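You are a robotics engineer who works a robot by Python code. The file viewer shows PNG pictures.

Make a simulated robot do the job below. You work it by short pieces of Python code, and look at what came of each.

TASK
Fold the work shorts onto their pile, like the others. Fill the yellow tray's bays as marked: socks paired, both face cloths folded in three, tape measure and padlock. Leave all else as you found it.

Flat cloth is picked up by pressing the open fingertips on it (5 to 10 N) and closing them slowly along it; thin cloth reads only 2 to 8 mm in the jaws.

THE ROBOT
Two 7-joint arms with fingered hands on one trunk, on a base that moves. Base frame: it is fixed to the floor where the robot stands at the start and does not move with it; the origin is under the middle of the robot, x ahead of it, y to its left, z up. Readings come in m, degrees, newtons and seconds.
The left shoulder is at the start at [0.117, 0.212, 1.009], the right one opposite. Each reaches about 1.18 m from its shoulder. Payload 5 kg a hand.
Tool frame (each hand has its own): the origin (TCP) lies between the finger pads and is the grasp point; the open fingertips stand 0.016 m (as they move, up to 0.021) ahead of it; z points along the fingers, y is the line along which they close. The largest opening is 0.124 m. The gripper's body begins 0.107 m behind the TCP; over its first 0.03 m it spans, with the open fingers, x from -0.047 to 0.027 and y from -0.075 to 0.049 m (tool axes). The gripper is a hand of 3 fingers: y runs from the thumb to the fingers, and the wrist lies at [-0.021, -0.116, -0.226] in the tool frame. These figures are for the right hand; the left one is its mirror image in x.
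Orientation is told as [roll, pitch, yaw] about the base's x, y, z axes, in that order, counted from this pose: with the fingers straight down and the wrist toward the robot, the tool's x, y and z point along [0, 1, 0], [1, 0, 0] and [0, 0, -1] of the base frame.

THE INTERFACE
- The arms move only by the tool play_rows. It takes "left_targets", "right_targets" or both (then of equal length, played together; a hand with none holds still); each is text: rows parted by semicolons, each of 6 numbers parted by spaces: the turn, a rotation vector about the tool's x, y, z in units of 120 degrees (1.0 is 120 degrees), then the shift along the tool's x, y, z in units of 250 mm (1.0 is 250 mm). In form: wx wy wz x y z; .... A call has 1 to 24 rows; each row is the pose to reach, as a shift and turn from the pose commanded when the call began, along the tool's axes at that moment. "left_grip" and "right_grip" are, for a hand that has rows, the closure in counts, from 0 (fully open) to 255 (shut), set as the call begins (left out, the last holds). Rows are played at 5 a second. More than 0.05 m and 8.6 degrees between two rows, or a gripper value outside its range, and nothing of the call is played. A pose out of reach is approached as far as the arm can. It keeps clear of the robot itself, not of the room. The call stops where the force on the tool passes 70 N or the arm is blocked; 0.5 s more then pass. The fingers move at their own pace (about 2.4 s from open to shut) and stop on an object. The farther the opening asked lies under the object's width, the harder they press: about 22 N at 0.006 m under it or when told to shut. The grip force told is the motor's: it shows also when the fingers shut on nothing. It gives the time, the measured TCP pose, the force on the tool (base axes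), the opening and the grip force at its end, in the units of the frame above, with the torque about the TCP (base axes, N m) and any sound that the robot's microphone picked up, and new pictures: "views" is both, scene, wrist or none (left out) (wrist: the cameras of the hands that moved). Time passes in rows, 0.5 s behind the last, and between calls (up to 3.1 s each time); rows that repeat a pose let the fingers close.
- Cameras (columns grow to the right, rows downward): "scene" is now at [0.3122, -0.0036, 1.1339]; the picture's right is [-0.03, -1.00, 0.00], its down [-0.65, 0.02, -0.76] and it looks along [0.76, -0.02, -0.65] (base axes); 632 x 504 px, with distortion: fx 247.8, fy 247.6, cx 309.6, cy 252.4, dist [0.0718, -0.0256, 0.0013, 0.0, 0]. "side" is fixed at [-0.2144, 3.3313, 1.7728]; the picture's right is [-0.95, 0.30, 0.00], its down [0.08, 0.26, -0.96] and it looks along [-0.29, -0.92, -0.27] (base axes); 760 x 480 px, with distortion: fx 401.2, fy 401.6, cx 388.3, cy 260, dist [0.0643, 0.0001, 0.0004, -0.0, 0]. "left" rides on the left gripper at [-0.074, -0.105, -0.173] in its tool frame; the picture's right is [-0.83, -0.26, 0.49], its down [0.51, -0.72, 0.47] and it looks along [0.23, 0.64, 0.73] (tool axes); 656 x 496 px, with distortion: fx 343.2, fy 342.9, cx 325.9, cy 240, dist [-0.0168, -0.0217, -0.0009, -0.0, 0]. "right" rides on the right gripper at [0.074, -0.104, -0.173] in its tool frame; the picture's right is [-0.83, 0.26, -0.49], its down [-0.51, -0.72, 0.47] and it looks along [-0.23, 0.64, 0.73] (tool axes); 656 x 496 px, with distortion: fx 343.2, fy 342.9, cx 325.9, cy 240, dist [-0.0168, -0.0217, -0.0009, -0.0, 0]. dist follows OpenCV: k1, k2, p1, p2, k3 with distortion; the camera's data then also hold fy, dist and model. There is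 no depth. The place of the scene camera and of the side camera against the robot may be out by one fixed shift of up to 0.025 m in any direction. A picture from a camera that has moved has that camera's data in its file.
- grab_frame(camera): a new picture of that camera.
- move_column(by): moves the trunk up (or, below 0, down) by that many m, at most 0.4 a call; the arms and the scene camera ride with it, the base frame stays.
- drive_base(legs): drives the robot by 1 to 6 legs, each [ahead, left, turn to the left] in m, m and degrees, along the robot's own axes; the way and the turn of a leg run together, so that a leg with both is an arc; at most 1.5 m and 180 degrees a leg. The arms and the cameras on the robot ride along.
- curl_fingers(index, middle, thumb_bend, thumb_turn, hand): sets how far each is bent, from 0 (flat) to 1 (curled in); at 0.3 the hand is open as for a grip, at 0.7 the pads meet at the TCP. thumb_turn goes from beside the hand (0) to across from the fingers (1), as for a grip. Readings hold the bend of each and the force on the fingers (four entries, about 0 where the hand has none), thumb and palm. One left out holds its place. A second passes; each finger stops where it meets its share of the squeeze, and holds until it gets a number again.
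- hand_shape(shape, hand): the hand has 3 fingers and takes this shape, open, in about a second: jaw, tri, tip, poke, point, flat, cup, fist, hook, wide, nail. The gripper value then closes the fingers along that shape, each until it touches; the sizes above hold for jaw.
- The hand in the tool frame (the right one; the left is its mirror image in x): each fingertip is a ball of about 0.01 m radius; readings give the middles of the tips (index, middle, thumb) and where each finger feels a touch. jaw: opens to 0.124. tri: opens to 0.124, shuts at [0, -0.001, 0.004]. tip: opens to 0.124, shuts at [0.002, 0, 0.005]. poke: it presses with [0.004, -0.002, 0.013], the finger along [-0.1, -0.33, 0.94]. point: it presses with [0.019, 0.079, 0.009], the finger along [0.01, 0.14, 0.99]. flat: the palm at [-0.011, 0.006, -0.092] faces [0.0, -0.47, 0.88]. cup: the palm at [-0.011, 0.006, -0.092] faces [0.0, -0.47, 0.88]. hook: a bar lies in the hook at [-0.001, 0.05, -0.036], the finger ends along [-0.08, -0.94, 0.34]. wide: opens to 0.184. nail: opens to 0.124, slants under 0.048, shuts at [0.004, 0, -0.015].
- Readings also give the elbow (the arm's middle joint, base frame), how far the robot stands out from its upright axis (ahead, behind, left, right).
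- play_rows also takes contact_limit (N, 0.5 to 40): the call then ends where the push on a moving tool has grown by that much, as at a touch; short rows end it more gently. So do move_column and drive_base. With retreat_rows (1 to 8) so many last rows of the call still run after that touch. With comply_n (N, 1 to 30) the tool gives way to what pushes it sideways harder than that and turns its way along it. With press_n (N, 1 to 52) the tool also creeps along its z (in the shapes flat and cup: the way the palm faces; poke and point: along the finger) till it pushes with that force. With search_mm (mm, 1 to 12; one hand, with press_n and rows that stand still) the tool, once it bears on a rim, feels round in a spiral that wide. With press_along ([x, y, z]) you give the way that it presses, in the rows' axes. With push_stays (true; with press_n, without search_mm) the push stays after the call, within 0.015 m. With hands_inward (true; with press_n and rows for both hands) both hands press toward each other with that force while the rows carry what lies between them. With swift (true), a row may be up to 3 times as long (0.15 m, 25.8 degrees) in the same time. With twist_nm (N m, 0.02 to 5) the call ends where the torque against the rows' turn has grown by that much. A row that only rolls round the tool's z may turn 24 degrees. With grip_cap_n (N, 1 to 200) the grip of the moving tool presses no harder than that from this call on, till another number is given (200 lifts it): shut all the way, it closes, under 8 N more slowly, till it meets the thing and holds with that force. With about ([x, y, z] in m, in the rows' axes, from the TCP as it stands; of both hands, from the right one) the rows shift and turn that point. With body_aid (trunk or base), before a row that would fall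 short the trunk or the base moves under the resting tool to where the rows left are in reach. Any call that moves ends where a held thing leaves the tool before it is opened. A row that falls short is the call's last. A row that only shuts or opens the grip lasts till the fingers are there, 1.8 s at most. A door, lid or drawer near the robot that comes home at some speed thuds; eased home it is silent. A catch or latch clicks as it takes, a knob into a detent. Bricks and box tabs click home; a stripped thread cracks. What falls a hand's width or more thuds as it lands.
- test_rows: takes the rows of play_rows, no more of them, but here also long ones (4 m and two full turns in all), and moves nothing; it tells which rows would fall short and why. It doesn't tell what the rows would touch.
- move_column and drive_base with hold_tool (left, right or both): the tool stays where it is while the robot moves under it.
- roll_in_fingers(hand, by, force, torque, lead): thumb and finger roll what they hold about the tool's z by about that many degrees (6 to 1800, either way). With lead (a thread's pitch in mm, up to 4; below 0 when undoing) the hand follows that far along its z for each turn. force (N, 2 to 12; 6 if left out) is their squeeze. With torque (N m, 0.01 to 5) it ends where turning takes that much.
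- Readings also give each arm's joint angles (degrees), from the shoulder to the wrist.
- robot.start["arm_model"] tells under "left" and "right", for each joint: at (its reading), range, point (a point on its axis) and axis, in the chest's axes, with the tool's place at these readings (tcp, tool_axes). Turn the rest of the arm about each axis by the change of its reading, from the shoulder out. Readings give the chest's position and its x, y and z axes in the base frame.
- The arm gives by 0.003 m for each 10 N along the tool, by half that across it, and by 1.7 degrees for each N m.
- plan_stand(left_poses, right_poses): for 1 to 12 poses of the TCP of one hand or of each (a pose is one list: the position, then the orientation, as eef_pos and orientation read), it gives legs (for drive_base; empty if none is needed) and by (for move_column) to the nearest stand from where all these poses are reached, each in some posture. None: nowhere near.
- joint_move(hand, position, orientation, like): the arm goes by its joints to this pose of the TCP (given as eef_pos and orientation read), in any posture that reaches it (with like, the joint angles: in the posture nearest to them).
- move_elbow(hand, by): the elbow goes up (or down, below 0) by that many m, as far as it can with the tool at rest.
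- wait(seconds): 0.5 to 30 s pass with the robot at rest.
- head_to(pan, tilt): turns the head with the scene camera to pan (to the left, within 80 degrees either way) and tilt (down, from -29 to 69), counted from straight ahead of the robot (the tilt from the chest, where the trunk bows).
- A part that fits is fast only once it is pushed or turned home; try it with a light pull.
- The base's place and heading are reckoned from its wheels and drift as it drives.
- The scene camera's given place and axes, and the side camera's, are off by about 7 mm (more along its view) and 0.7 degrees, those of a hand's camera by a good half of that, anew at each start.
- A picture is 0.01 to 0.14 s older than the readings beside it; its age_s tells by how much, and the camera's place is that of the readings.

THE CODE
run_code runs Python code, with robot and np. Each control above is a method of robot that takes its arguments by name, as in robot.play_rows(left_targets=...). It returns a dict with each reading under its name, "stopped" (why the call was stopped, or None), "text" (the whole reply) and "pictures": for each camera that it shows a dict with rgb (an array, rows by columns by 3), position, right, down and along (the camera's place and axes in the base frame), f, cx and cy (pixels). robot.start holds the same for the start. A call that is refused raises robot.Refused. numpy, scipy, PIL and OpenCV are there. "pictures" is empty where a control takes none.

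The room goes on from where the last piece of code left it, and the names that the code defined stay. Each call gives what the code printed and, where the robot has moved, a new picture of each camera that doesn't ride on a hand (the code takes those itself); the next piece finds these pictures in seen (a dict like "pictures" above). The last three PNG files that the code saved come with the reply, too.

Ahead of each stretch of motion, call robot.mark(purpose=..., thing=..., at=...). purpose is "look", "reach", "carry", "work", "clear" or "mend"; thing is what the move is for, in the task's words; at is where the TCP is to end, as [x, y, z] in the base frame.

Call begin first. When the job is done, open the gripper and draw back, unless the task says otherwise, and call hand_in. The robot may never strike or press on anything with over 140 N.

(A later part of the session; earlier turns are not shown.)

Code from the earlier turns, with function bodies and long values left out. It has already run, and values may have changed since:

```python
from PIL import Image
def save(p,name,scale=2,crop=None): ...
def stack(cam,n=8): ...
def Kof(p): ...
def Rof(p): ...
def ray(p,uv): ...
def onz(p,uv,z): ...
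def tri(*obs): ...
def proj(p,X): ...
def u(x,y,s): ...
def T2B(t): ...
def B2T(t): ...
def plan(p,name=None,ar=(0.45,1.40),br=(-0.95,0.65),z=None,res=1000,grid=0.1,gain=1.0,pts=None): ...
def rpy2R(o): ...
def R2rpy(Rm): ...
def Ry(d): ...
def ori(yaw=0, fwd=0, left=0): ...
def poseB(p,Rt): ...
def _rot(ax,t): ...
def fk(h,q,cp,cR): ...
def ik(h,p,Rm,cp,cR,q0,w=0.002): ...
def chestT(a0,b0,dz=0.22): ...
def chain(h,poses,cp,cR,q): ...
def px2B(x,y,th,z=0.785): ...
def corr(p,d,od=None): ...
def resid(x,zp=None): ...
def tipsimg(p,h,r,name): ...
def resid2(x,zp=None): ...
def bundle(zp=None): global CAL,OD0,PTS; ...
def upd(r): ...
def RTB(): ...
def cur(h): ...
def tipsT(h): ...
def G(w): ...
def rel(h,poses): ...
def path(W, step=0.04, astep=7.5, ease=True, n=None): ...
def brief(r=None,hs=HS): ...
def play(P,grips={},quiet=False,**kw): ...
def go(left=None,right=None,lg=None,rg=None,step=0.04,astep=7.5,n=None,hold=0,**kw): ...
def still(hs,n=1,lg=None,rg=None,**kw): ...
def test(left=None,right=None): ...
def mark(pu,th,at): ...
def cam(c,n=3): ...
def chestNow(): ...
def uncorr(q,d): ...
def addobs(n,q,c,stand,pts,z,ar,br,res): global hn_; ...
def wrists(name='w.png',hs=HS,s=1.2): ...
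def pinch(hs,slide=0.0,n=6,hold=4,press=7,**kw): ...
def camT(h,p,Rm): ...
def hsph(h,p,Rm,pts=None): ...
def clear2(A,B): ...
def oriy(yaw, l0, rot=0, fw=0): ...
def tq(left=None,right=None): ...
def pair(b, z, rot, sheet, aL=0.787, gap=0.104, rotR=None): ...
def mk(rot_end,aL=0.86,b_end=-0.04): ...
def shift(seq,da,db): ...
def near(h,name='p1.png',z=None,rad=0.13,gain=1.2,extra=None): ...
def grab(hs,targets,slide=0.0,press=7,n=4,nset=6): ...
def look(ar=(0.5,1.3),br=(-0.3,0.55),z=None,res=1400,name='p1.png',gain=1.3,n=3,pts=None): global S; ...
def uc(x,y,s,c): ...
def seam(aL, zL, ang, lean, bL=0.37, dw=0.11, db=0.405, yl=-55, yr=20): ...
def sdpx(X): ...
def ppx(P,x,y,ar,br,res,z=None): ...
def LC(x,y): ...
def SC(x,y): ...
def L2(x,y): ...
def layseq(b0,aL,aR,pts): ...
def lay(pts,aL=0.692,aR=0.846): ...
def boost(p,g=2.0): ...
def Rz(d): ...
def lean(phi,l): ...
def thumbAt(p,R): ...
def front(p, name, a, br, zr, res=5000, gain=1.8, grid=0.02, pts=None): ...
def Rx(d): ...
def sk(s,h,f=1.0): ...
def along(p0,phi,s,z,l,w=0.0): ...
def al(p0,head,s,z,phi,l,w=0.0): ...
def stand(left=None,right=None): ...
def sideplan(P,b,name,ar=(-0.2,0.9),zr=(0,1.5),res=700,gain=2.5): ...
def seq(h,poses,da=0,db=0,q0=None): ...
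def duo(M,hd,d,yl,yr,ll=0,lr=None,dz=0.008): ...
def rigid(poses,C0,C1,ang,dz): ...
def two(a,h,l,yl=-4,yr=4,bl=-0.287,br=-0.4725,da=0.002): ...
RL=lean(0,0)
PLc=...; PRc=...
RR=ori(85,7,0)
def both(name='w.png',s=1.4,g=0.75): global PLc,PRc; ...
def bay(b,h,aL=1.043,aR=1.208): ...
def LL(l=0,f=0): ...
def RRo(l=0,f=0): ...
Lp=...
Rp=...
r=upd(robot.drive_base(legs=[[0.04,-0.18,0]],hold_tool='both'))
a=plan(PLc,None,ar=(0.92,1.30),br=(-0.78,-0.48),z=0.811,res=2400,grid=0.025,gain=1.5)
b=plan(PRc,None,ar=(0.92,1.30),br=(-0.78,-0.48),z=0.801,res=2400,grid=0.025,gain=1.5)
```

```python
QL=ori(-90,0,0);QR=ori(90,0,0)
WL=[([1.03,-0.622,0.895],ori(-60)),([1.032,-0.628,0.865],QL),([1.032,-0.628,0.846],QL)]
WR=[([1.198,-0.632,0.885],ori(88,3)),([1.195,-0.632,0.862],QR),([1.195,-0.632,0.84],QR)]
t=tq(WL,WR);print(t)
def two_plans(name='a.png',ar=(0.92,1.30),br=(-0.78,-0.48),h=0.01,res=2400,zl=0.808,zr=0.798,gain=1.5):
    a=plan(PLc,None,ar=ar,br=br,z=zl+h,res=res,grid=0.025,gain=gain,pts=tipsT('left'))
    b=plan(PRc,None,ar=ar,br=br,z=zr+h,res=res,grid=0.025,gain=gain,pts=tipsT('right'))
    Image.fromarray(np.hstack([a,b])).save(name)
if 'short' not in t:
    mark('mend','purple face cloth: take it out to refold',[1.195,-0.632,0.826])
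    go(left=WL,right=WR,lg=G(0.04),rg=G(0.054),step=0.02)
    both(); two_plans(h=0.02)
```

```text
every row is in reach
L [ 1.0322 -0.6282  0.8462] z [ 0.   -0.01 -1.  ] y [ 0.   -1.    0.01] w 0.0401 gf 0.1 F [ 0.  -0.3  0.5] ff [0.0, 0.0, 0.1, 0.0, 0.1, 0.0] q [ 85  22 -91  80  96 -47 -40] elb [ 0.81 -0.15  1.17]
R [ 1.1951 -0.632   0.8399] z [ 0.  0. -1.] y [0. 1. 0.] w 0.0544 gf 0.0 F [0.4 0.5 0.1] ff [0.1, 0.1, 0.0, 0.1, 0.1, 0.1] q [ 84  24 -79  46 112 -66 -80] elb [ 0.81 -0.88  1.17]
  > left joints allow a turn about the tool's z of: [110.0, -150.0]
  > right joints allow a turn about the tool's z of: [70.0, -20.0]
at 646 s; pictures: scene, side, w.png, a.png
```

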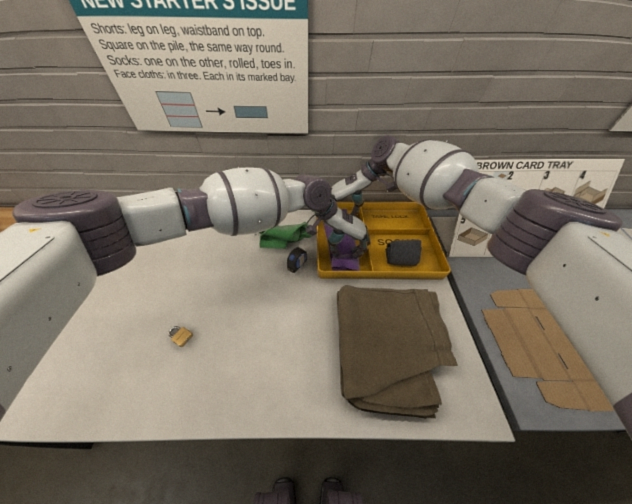

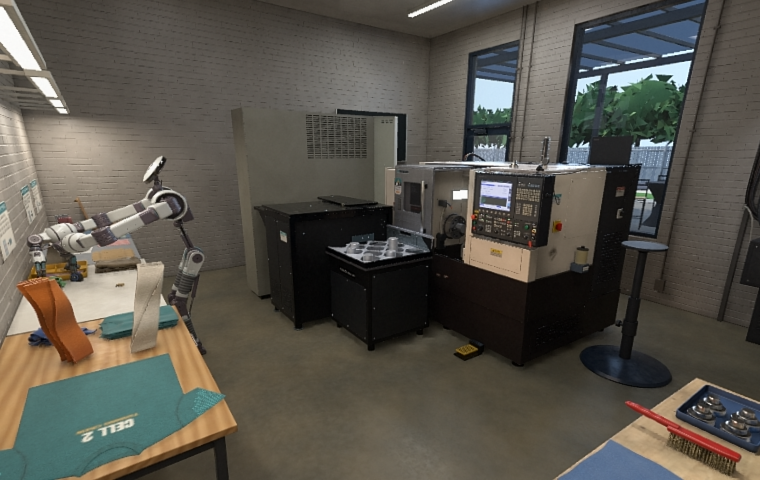

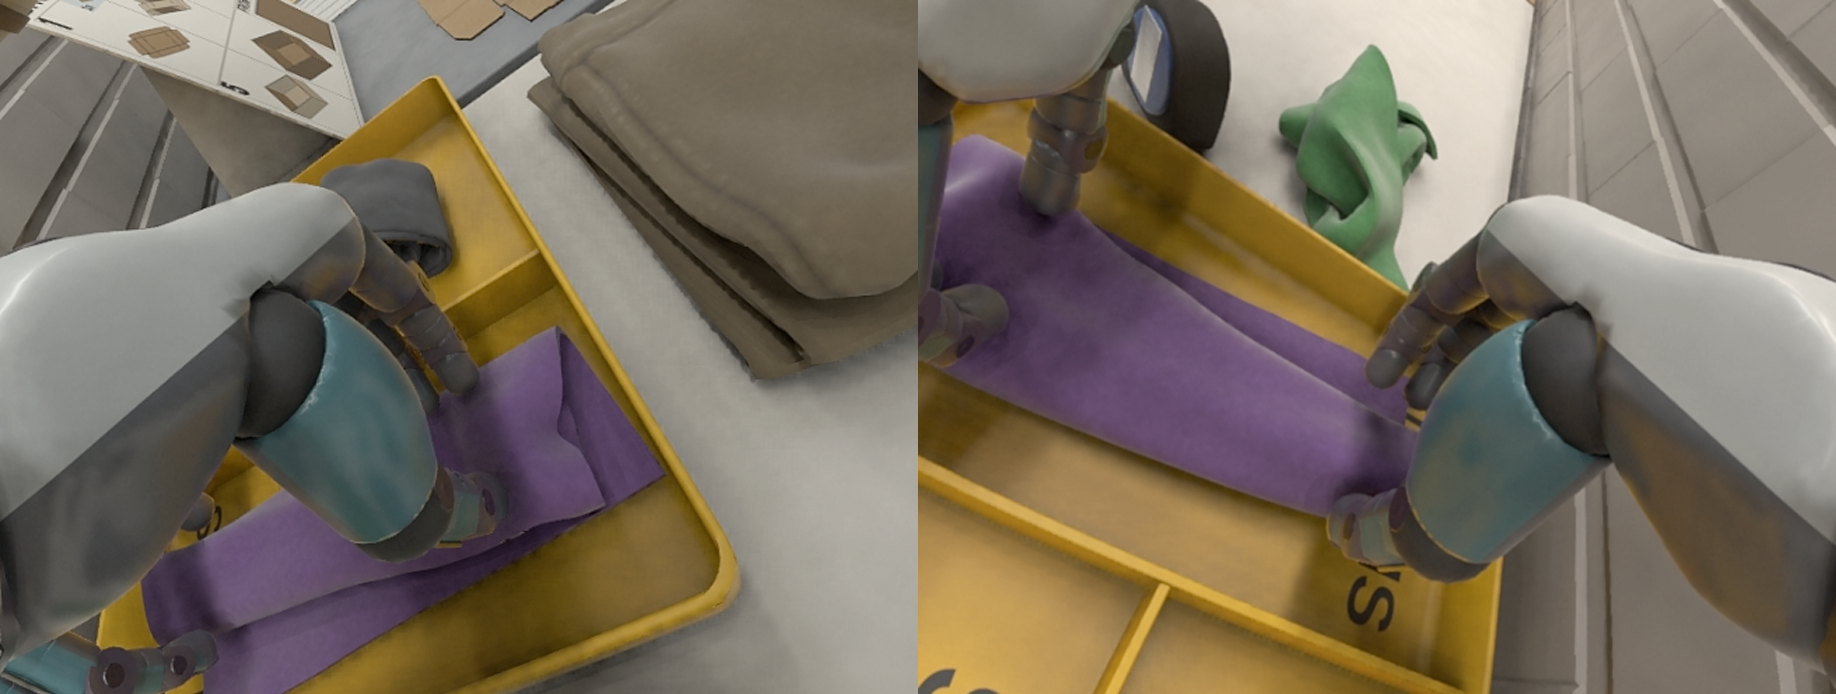

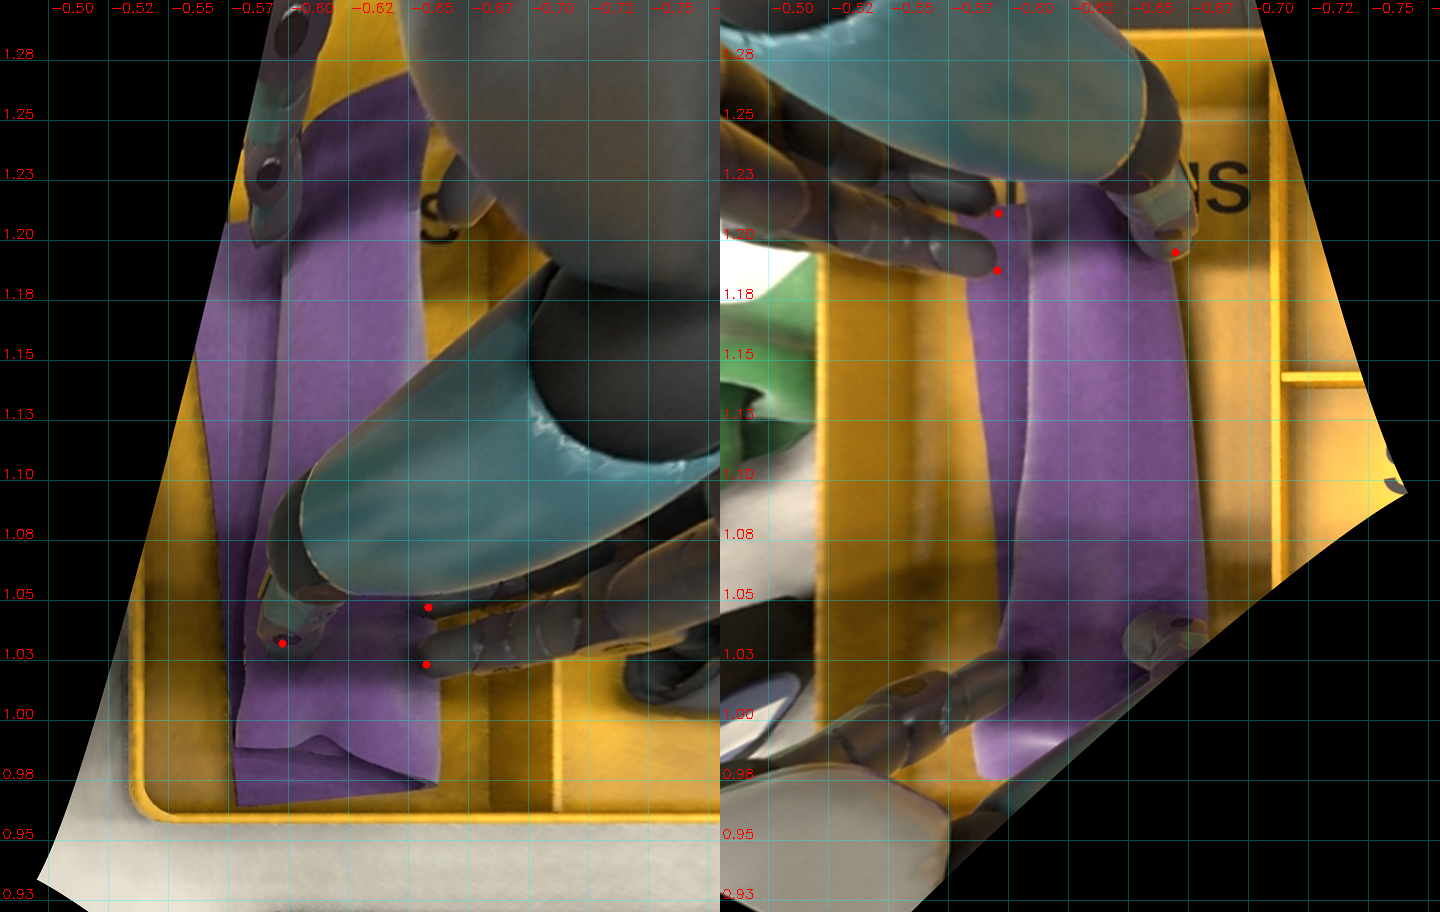

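```python
go(left=[([1.032,-0.626,0.834],QL)],right=[([1.195,-0.633,0.825],QR)],step=0.015,quiet=True)
r=still(['left'],4,press_n=5)
r=pinch(['left'],0,n=3,hold=3,press=5)
r=still(['right'],6,rg=255)
both()
```

```text
L [ 1.0318 -0.6259  0.8321] z [ 0.  0. -1.] y [-0.01 -1.   -0.  ] w 0.0388 gf 0.1 F [ 0.6 -0.9  4. ] ff [0.0, 0.0, 0.0, 0.0, 0.0, 0.1] q [ 84  21 -91  79  95 -47 -42] elb [ 0.81 -0.16  1.17]
  > left_mean force: [0.26, -0.44, 2.65]
  > right_mean force: [0.42, 0.56, 0.13]
  > left joints allow a turn about the tool's z of: [110.0, -150.0]
L [ 1.0315 -0.6263  0.8324] z [ 0.  0. -1.] y [-0.01 -1.   -0.  ] w 0.0048 gf 0.0 F [-0.4 -1.5  5.7] ff [0.0, 0.0, 0.0, 0.0, 0.0, 0.0] q [ 84  21 -91  79  95 -47 -42] elb [ 0.81 -0.16  1.17]
  > left_mean force: [0.18, -0.4, 4.95]
  > right_mean force: [0.53, 0.53, 0.09]
  > left joints allow a turn about the tool's z of: [110.0, -150.0]
R [ 1.1945 -0.633   0.8258] z [ 0.  0. -1.] y [-0.01  1.    0.  ] w 0.0051 gf 0.0 F [0.4 0.6 0.5] ff [0.1, 0.1, 0.0, 0.0, 0.0, 0.1] q [ 83  22 -79  44 111 -66 -82] elb [ 0.81 -0.87  1.17]
  > left_mean force: [-0.03, -0.44, 5.46]
  > right_mean force: [0.42, 0.65, 0.04]
  > right joints allow a turn about the tool's z of: [50.0, -20.0]
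at 652 s; pictures: scene, side, w.png
```

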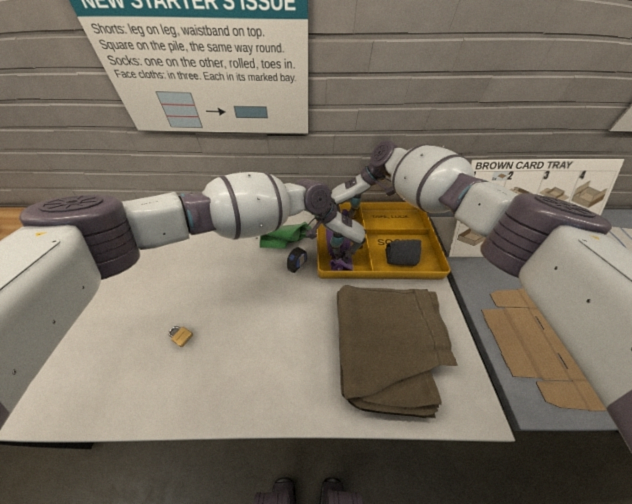

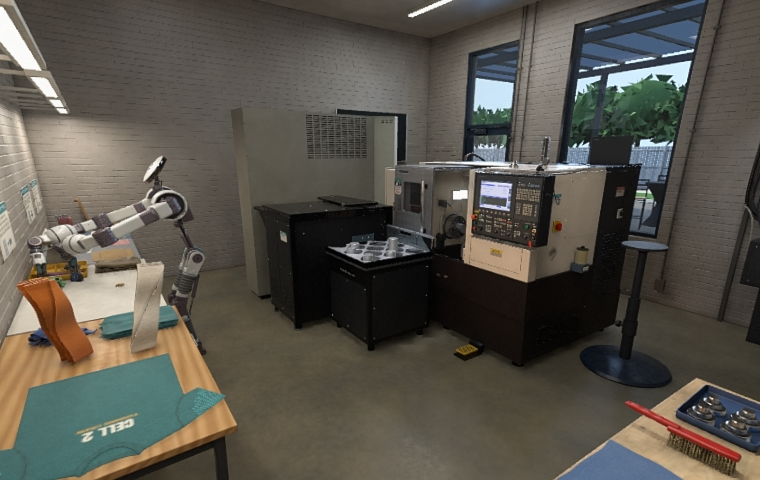

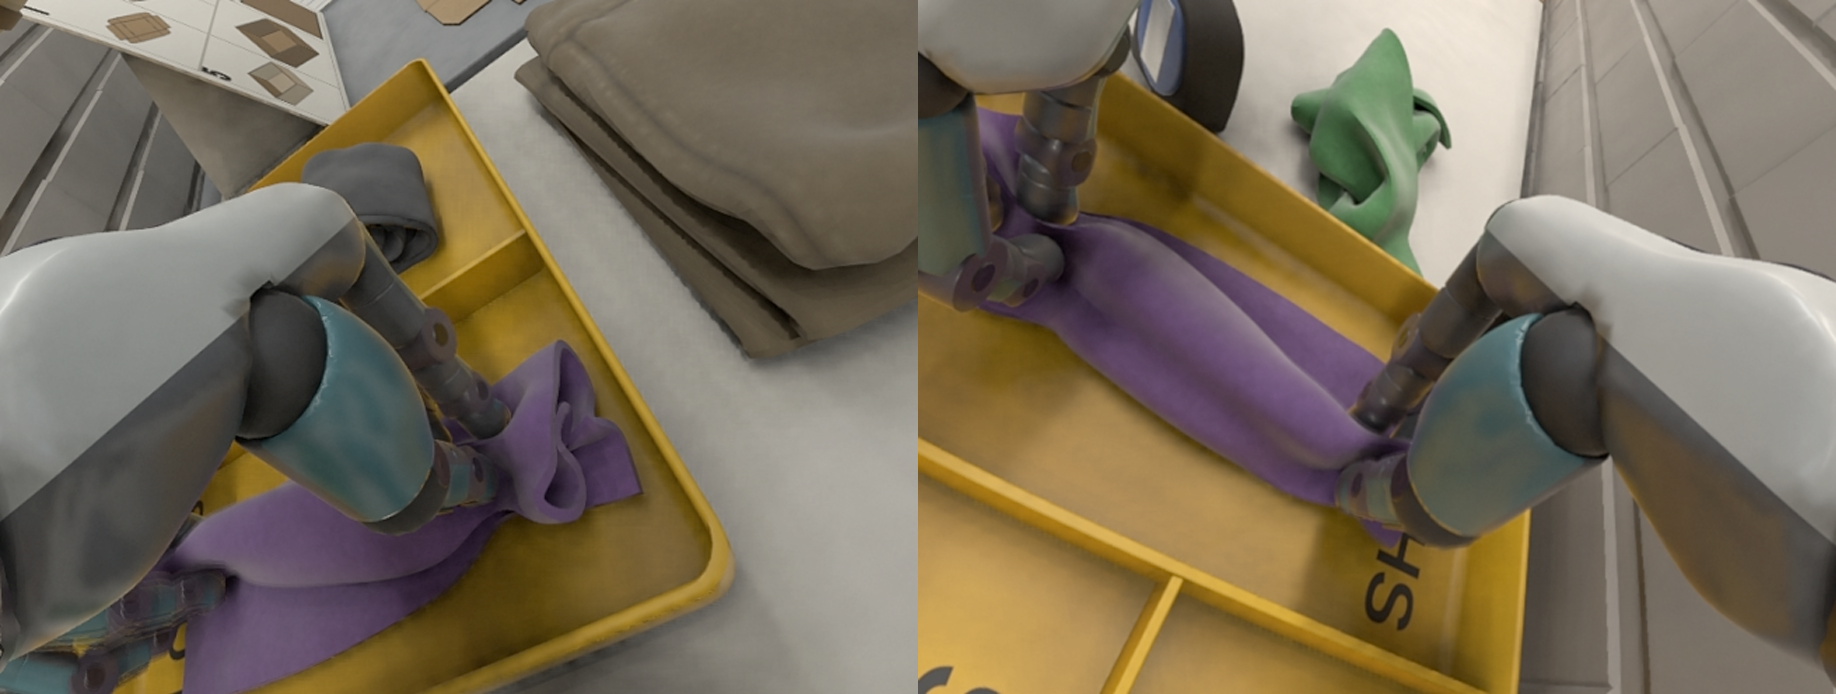

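```python
mark('mend','purple face cloth: take it out to refold',[1.17,-0.60,0.975])
go(left=[([1.034,-0.626,0.88],QL),([1.02,-0.615,0.985],QL)],right=[([1.194,-0.631,0.872],QR),([1.18,-0.617,0.976],QR)],step=0.025)
both()
SD=robot.grab_frame(camera='side')['pictures']['side']; sideplan(SD,-0.62,'c.png',ar=(0.85,1.3),zr=(0.76,1.05),res=2500,gain=1.5)
```

```text
L [ 1.0202 -0.615   0.9813] z [-0.    0.01 -1.  ] y [ 0.01 -1.   -0.01] w 0.0 gf 21.7 F [-0.1 -0.3  0.1] ff [0.0, 0.0, 0.0, 0.0, 0.1, 0.0] q [ 94  26 -88  91  97 -54 -31] elb [ 0.82 -0.12  1.24]
R [ 1.1801 -0.6165  0.975 ] z [-0.  0. -1.] y [0.01 1.   0.  ] w 0.0 gf 22.1 F [ 0.1  0.3 -0.3] ff [0.1, 0.1, 0.0, 0.0, 0.1, 0.1] q [ 92  30 -80  62 112 -69 -66] elb [ 0.81 -0.93  1.24]
  > left joints allow a turn about the tool's z of: [110.0, -140.0]
  > right joints allow a turn about the tool's z of: [70.0, -60.0]
at 655 s; pictures: scene, side, w.png, c.png
```

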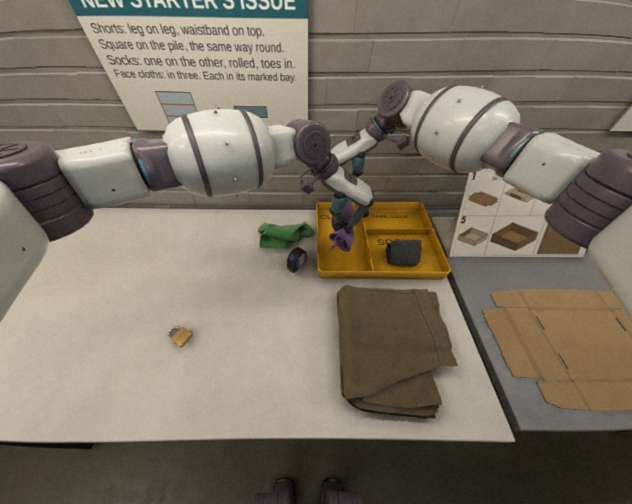

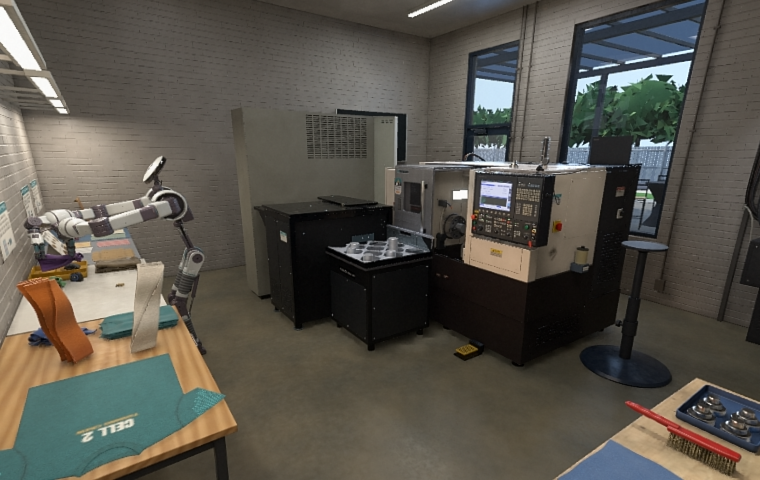

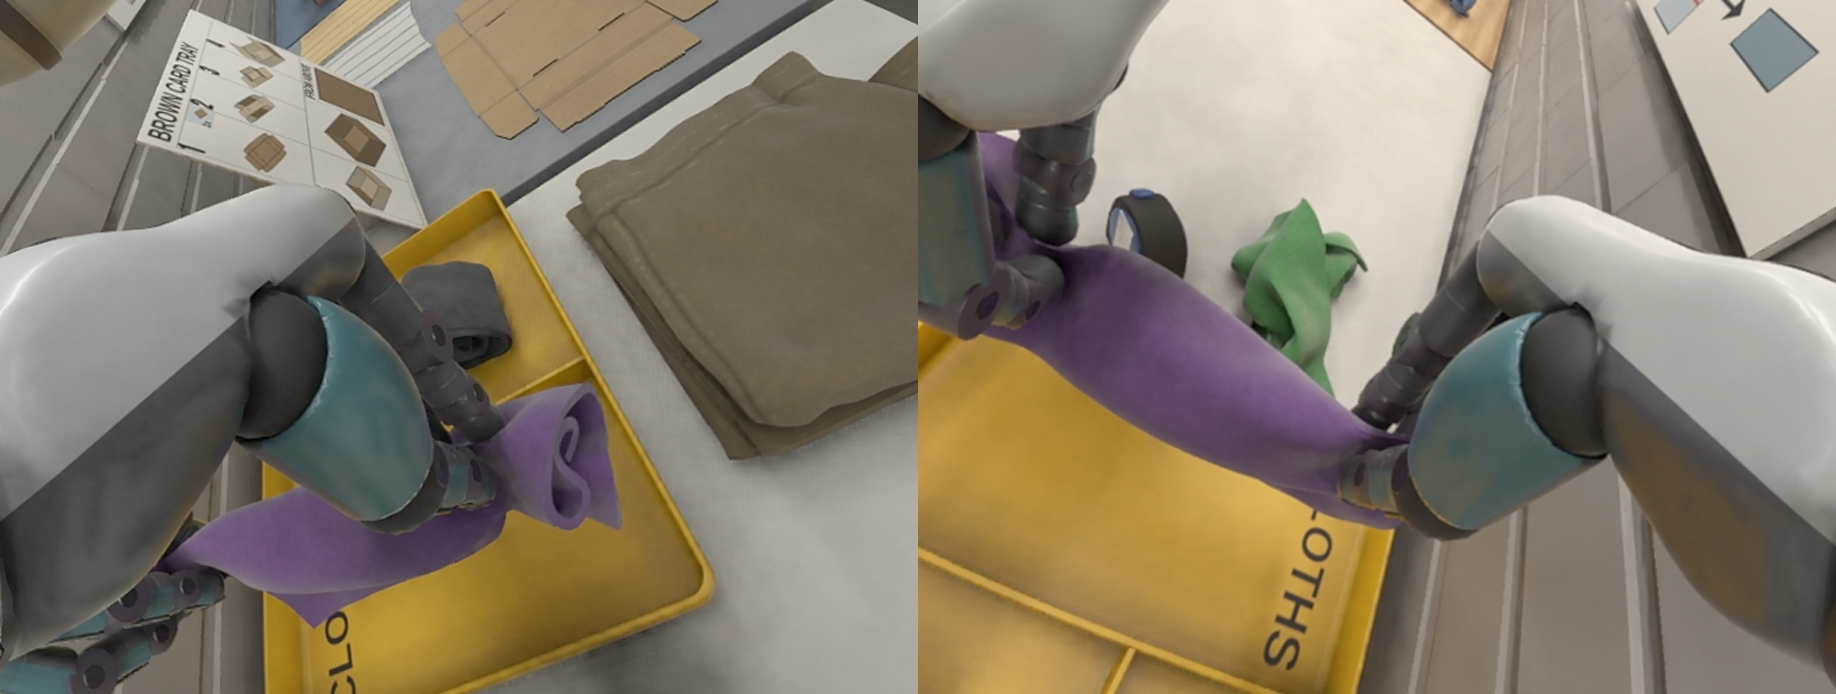

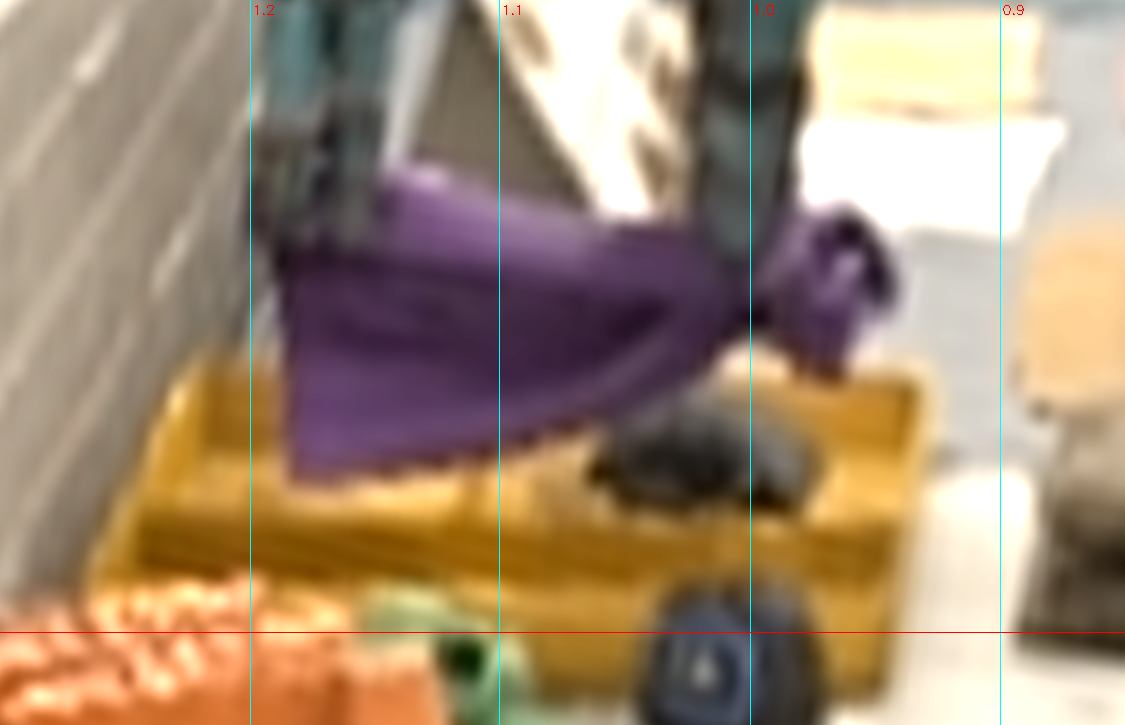

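```python
WL=[([0.92,-0.55,1.0],QL),([0.76,-0.47,0.975],QL),([0.73,-0.455,0.91],QL),([0.73,-0.43,0.842],QL)]
WR=[([1.08,-0.552,0.993],QR),([0.92,-0.472,0.968],QR),([0.89,-0.457,0.905],QR),([0.888,-0.432,0.856],QR)]
t=tq(WL,WR);print(t)
if 'short' not in t:
    mark('mend','purple face cloth: open it out on the table',[0.73,-0.43,0.842])
    go(left=WL,right=WR,step=0.035)
    still(['left'],5,lg=G(0.045))
    both(); two_plans(ar=(0.62,0.98),br=(-0.58,-0.28),h=0.01,gain=1.1)
```

```text
every row is in reach
L [ 0.7307 -0.4294  0.8418] z [-0. -0. -1.] y [-0. -1.  0.] w 0.0 gf 22.2 F [ 0.1 -0.1  0.8] ff [0.1, 0.1, 0.0, 0.1, 0.0, 0.0] q [  79   58 -101  130   68  -39  -19] elb [0.64 0.09 1.2 ]
R [ 0.8876 -0.4339  0.855 ] z [ 0. -0. -1.] y [-0.  1. -0.] w 0.0 gf 22.3 F [0.6 0.5 0.1] ff [0.1, 0.1, 0.0, 0.1, 0.0, 0.0] q [ 84  34 -95 107  79 -44 -21] elb [ 0.77 -0.96  1.18]
  > left joints allow a turn about the tool's z of: [110.0, -140.0]
  > right joints allow a turn about the tool's z of: [70.0, -170.0]
L [ 0.7308 -0.4296  0.8419] z [-0. -0. -1.] y [-0. -1.  0.] w 0.0459 gf 0.0 F [ 0.1 -0.3  0.2] ff [0.0, 0.1, 0.0, 0.0, 0.0, 0.1] q [  79   58 -101  130   68  -39  -19] elb [0.64 0.09 1.2 ]
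  > left_mean force: [0.19, -0.24, 0.42]
  > right_mean force: [0.51, 0.63, -0.01]
  > left joints allow a turn about the tool's z of: [110.0, -140.0]
at 660 s; pictures: scene, side, w.png, a.png
```

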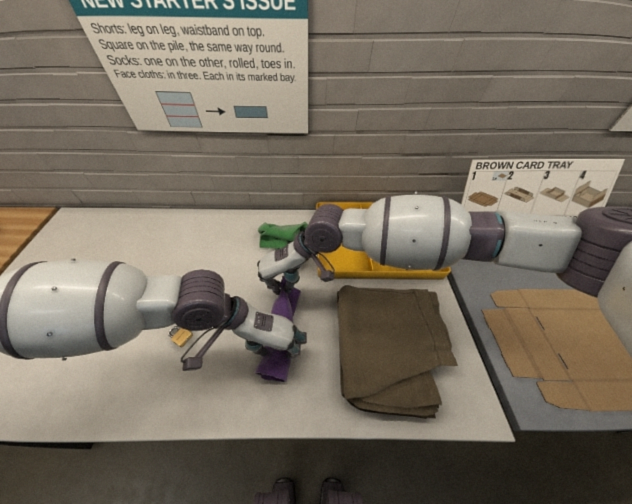

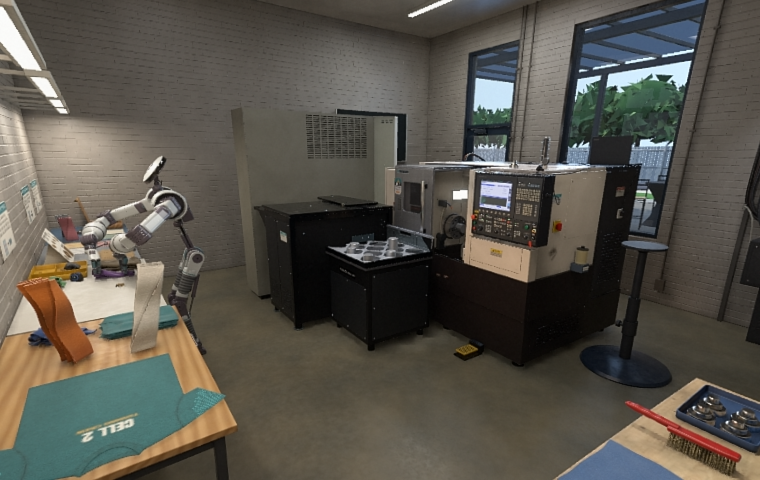

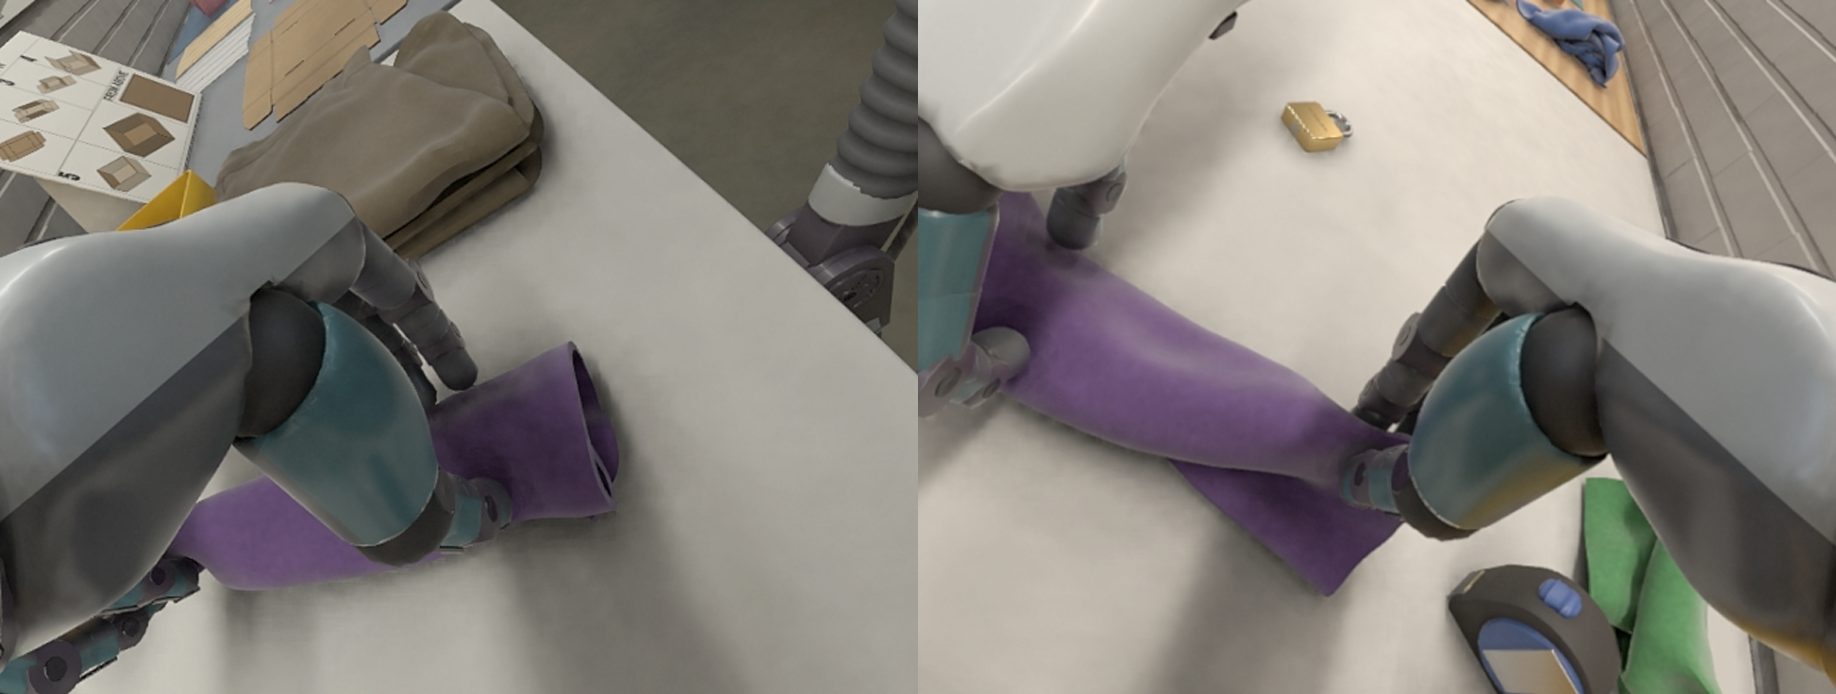

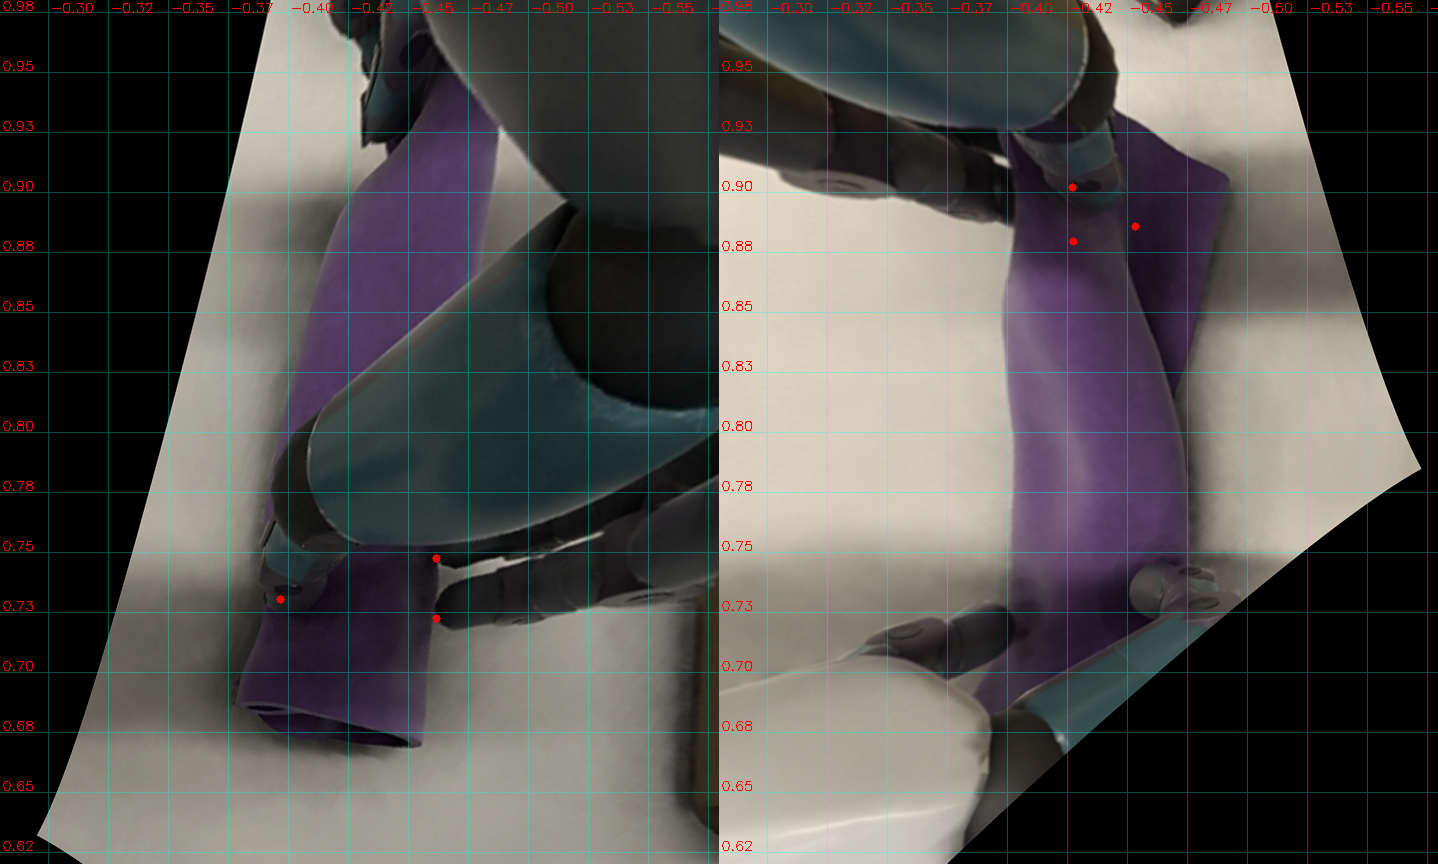

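```python
go(left=[([0.728,-0.424,0.8335],QL)],lg=G(0.062),step=0.004,quiet=True)
still(['left'],8,lg=255)
both('w0.png')
go(left=[([0.73,-0.44,0.875],QL),([0.73,-0.465,0.925],QL)],right=[([0.888,-0.445,0.88],QR),([0.888,-0.467,0.917],QR)],step=0.022)
both()
SD=robot.grab_frame(camera='side')['pictures']['side']; sideplan(SD,-0.46,'c.png',ar=(0.55,1.0),zr=(0.76,1.05),res=2500,gain=1.2)
```

```text
L [ 0.7274 -0.4244  0.8337] z [ 0.01 -0.   -1.  ] y [-0. -1.  0.] w 0.0058 gf 15.2 F [ 0.2 -0.6  1.2] ff [0.0, 0.0, 0.1, 0.1, 0.1, 0.0] q [  78   59 -101  130   67  -38  -19] elb [0.63 0.09 1.2 ]
  > left_mean force: [0.32, -0.28, 0.63]
  > right_mean force: [0.64, 0.69, -0.06]
  > left joints allow a turn about the tool's z of: [110.0, -120.0]
L [ 0.7307 -0.4652  0.9244] z [-0.  0. -1.] y [-0. -1.  0.] w 0.0014 gf 22.3 F [ 0.1 -0.1  0. ] ff [0.1, 0.0, 0.0, 0.1, 0.0, 0.0] q [ 85  56 -97 136  70 -45 -10] elb [0.67 0.08 1.23]
R [ 0.8887 -0.4673  0.9171] z [ 0.  0. -1.] y [-0.  1.  0.] w 0.0 gf 21.7 F [ 0.8  0.2 -0.3] ff [0.1, 0.1, 0.0, 0.0, 0.0, 0.1] q [ 87  39 -92 112  84 -48 -22] elb [ 0.76 -0.99  1.21]
  > left joints allow a turn about the tool's z of: [110.0, -30.0]
  > right joints allow a turn about the tool's z of: [70.0, -170.0]
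at 666 s; pictures: scene, side, w0.png, w.png, c.png
```

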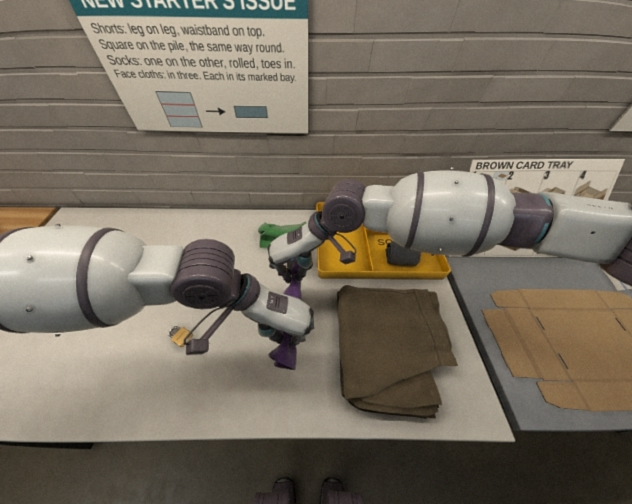

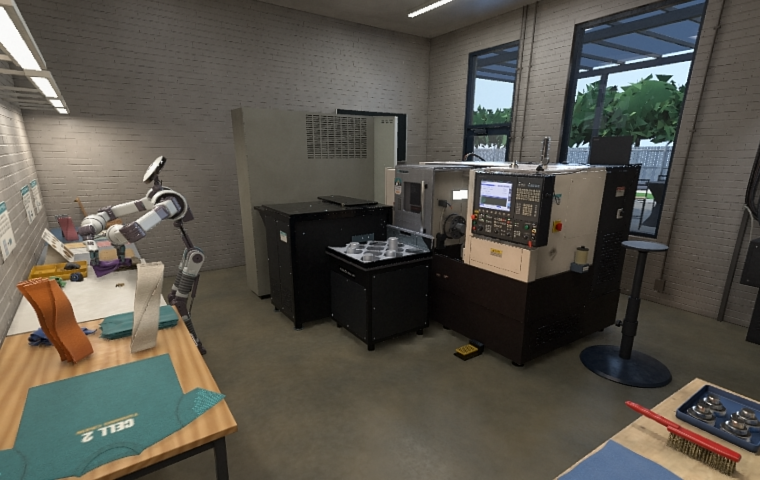

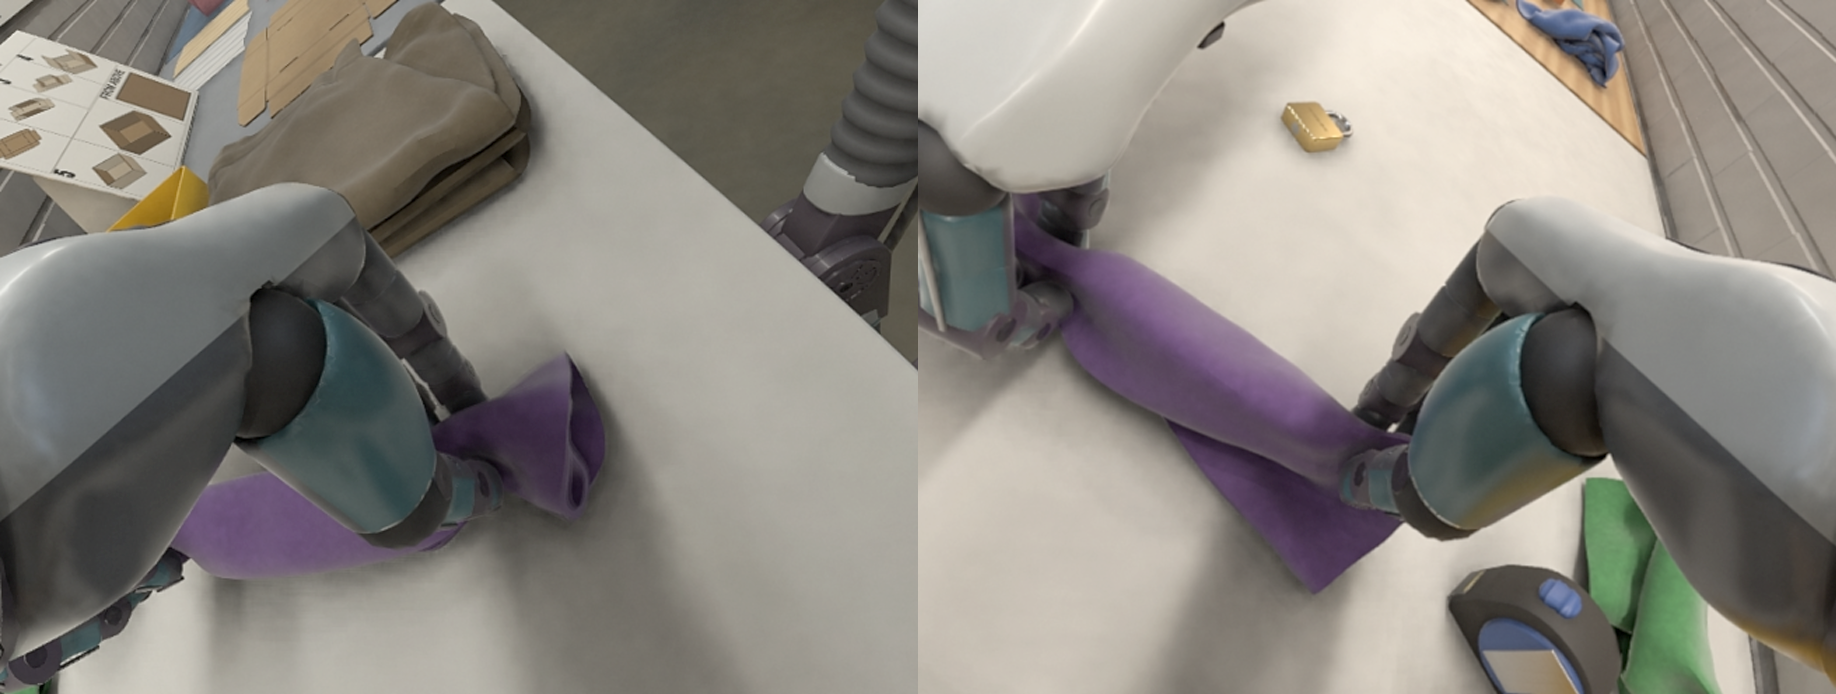

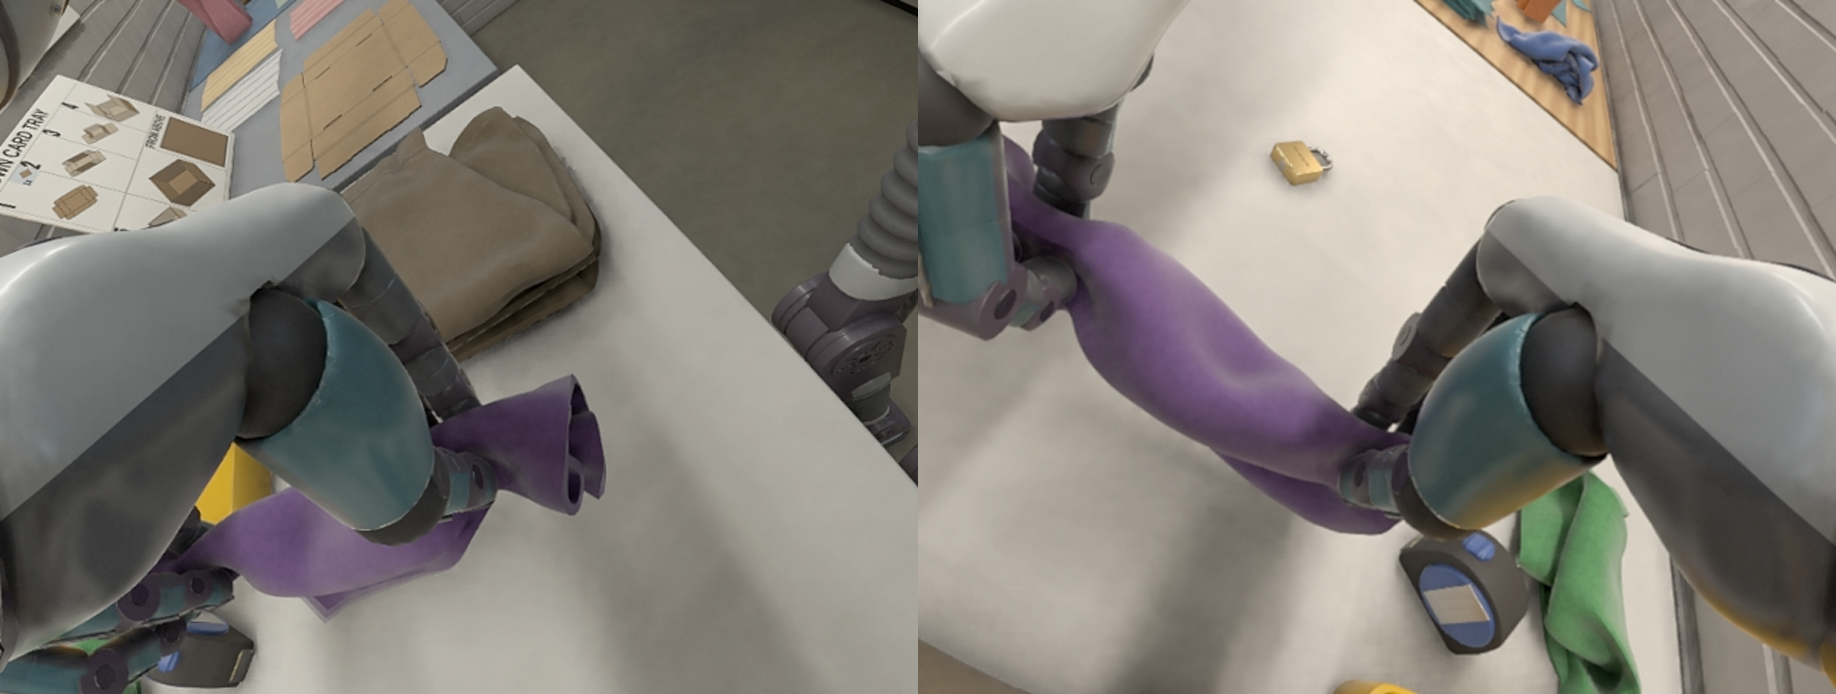

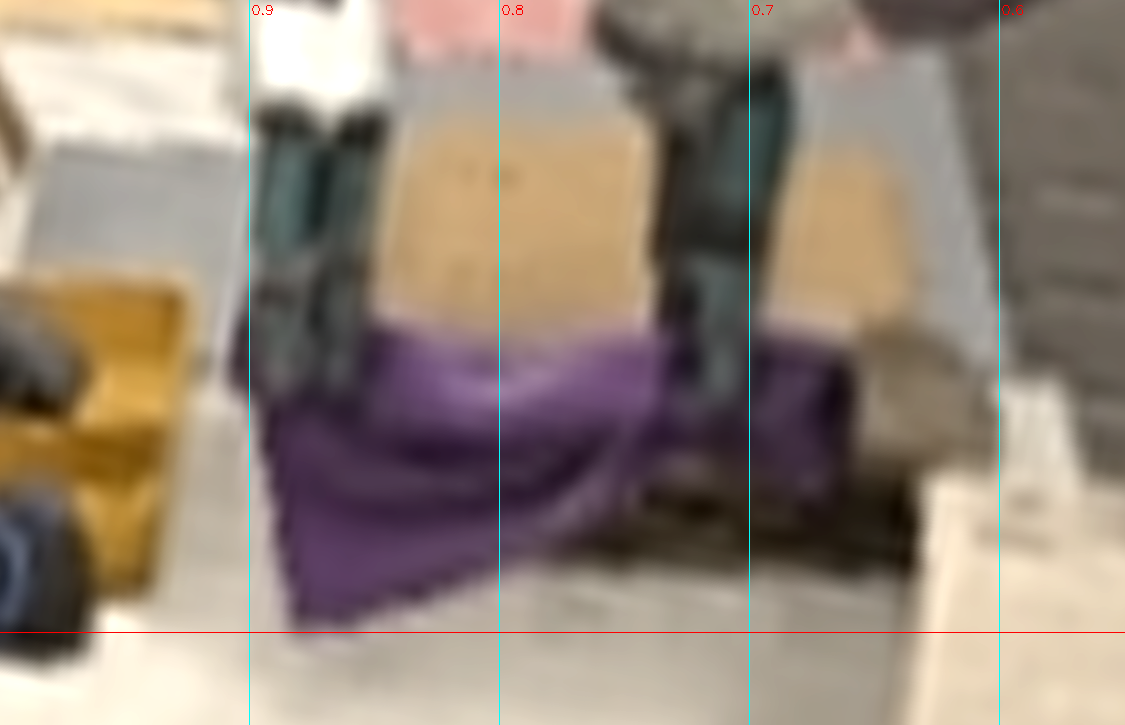

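```python
WL=[([0.73,-0.45,0.99],QL),([0.72,-0.36,1.01],ori(-70)),([0.76,-0.24,0.98],ori(-45))]
WR=[([0.885,-0.452,0.985],QR),([0.875,-0.43,1.05],ori(80)),([0.86,-0.42,1.075],ori(70))]
t=tq(WL,WR);print(t)
if 'short' not in t:
    mark('mend','purple face cloth: let it unroll',[0.86,-0.42,1.075])
    go(left=WL[:1],right=WR[:1],step=0.03,quiet=True)
    still(['left'],3,lg=G(0.07),quiet=True)
    go(left=WL[1:],right=WR[1:],step=0.03)
    both()
    SD=robot.grab_frame(camera='side')['pictures']['side']; sideplan(SD,-0.42,'c.png',ar=(0.62,1.05),zr=(0.76,1.15),res=2000,gain=1.2)
    S=cam('scene',3); save(S,'s.png',4,crop=(190,150,400,380))
```

```text
left: row 2, 3 (row 2: joint 4 at its end; short by 0.04 m and 9.0 degrees; another posture of the arm reaches the last pose
at 666 s; pictures: scene, side
```

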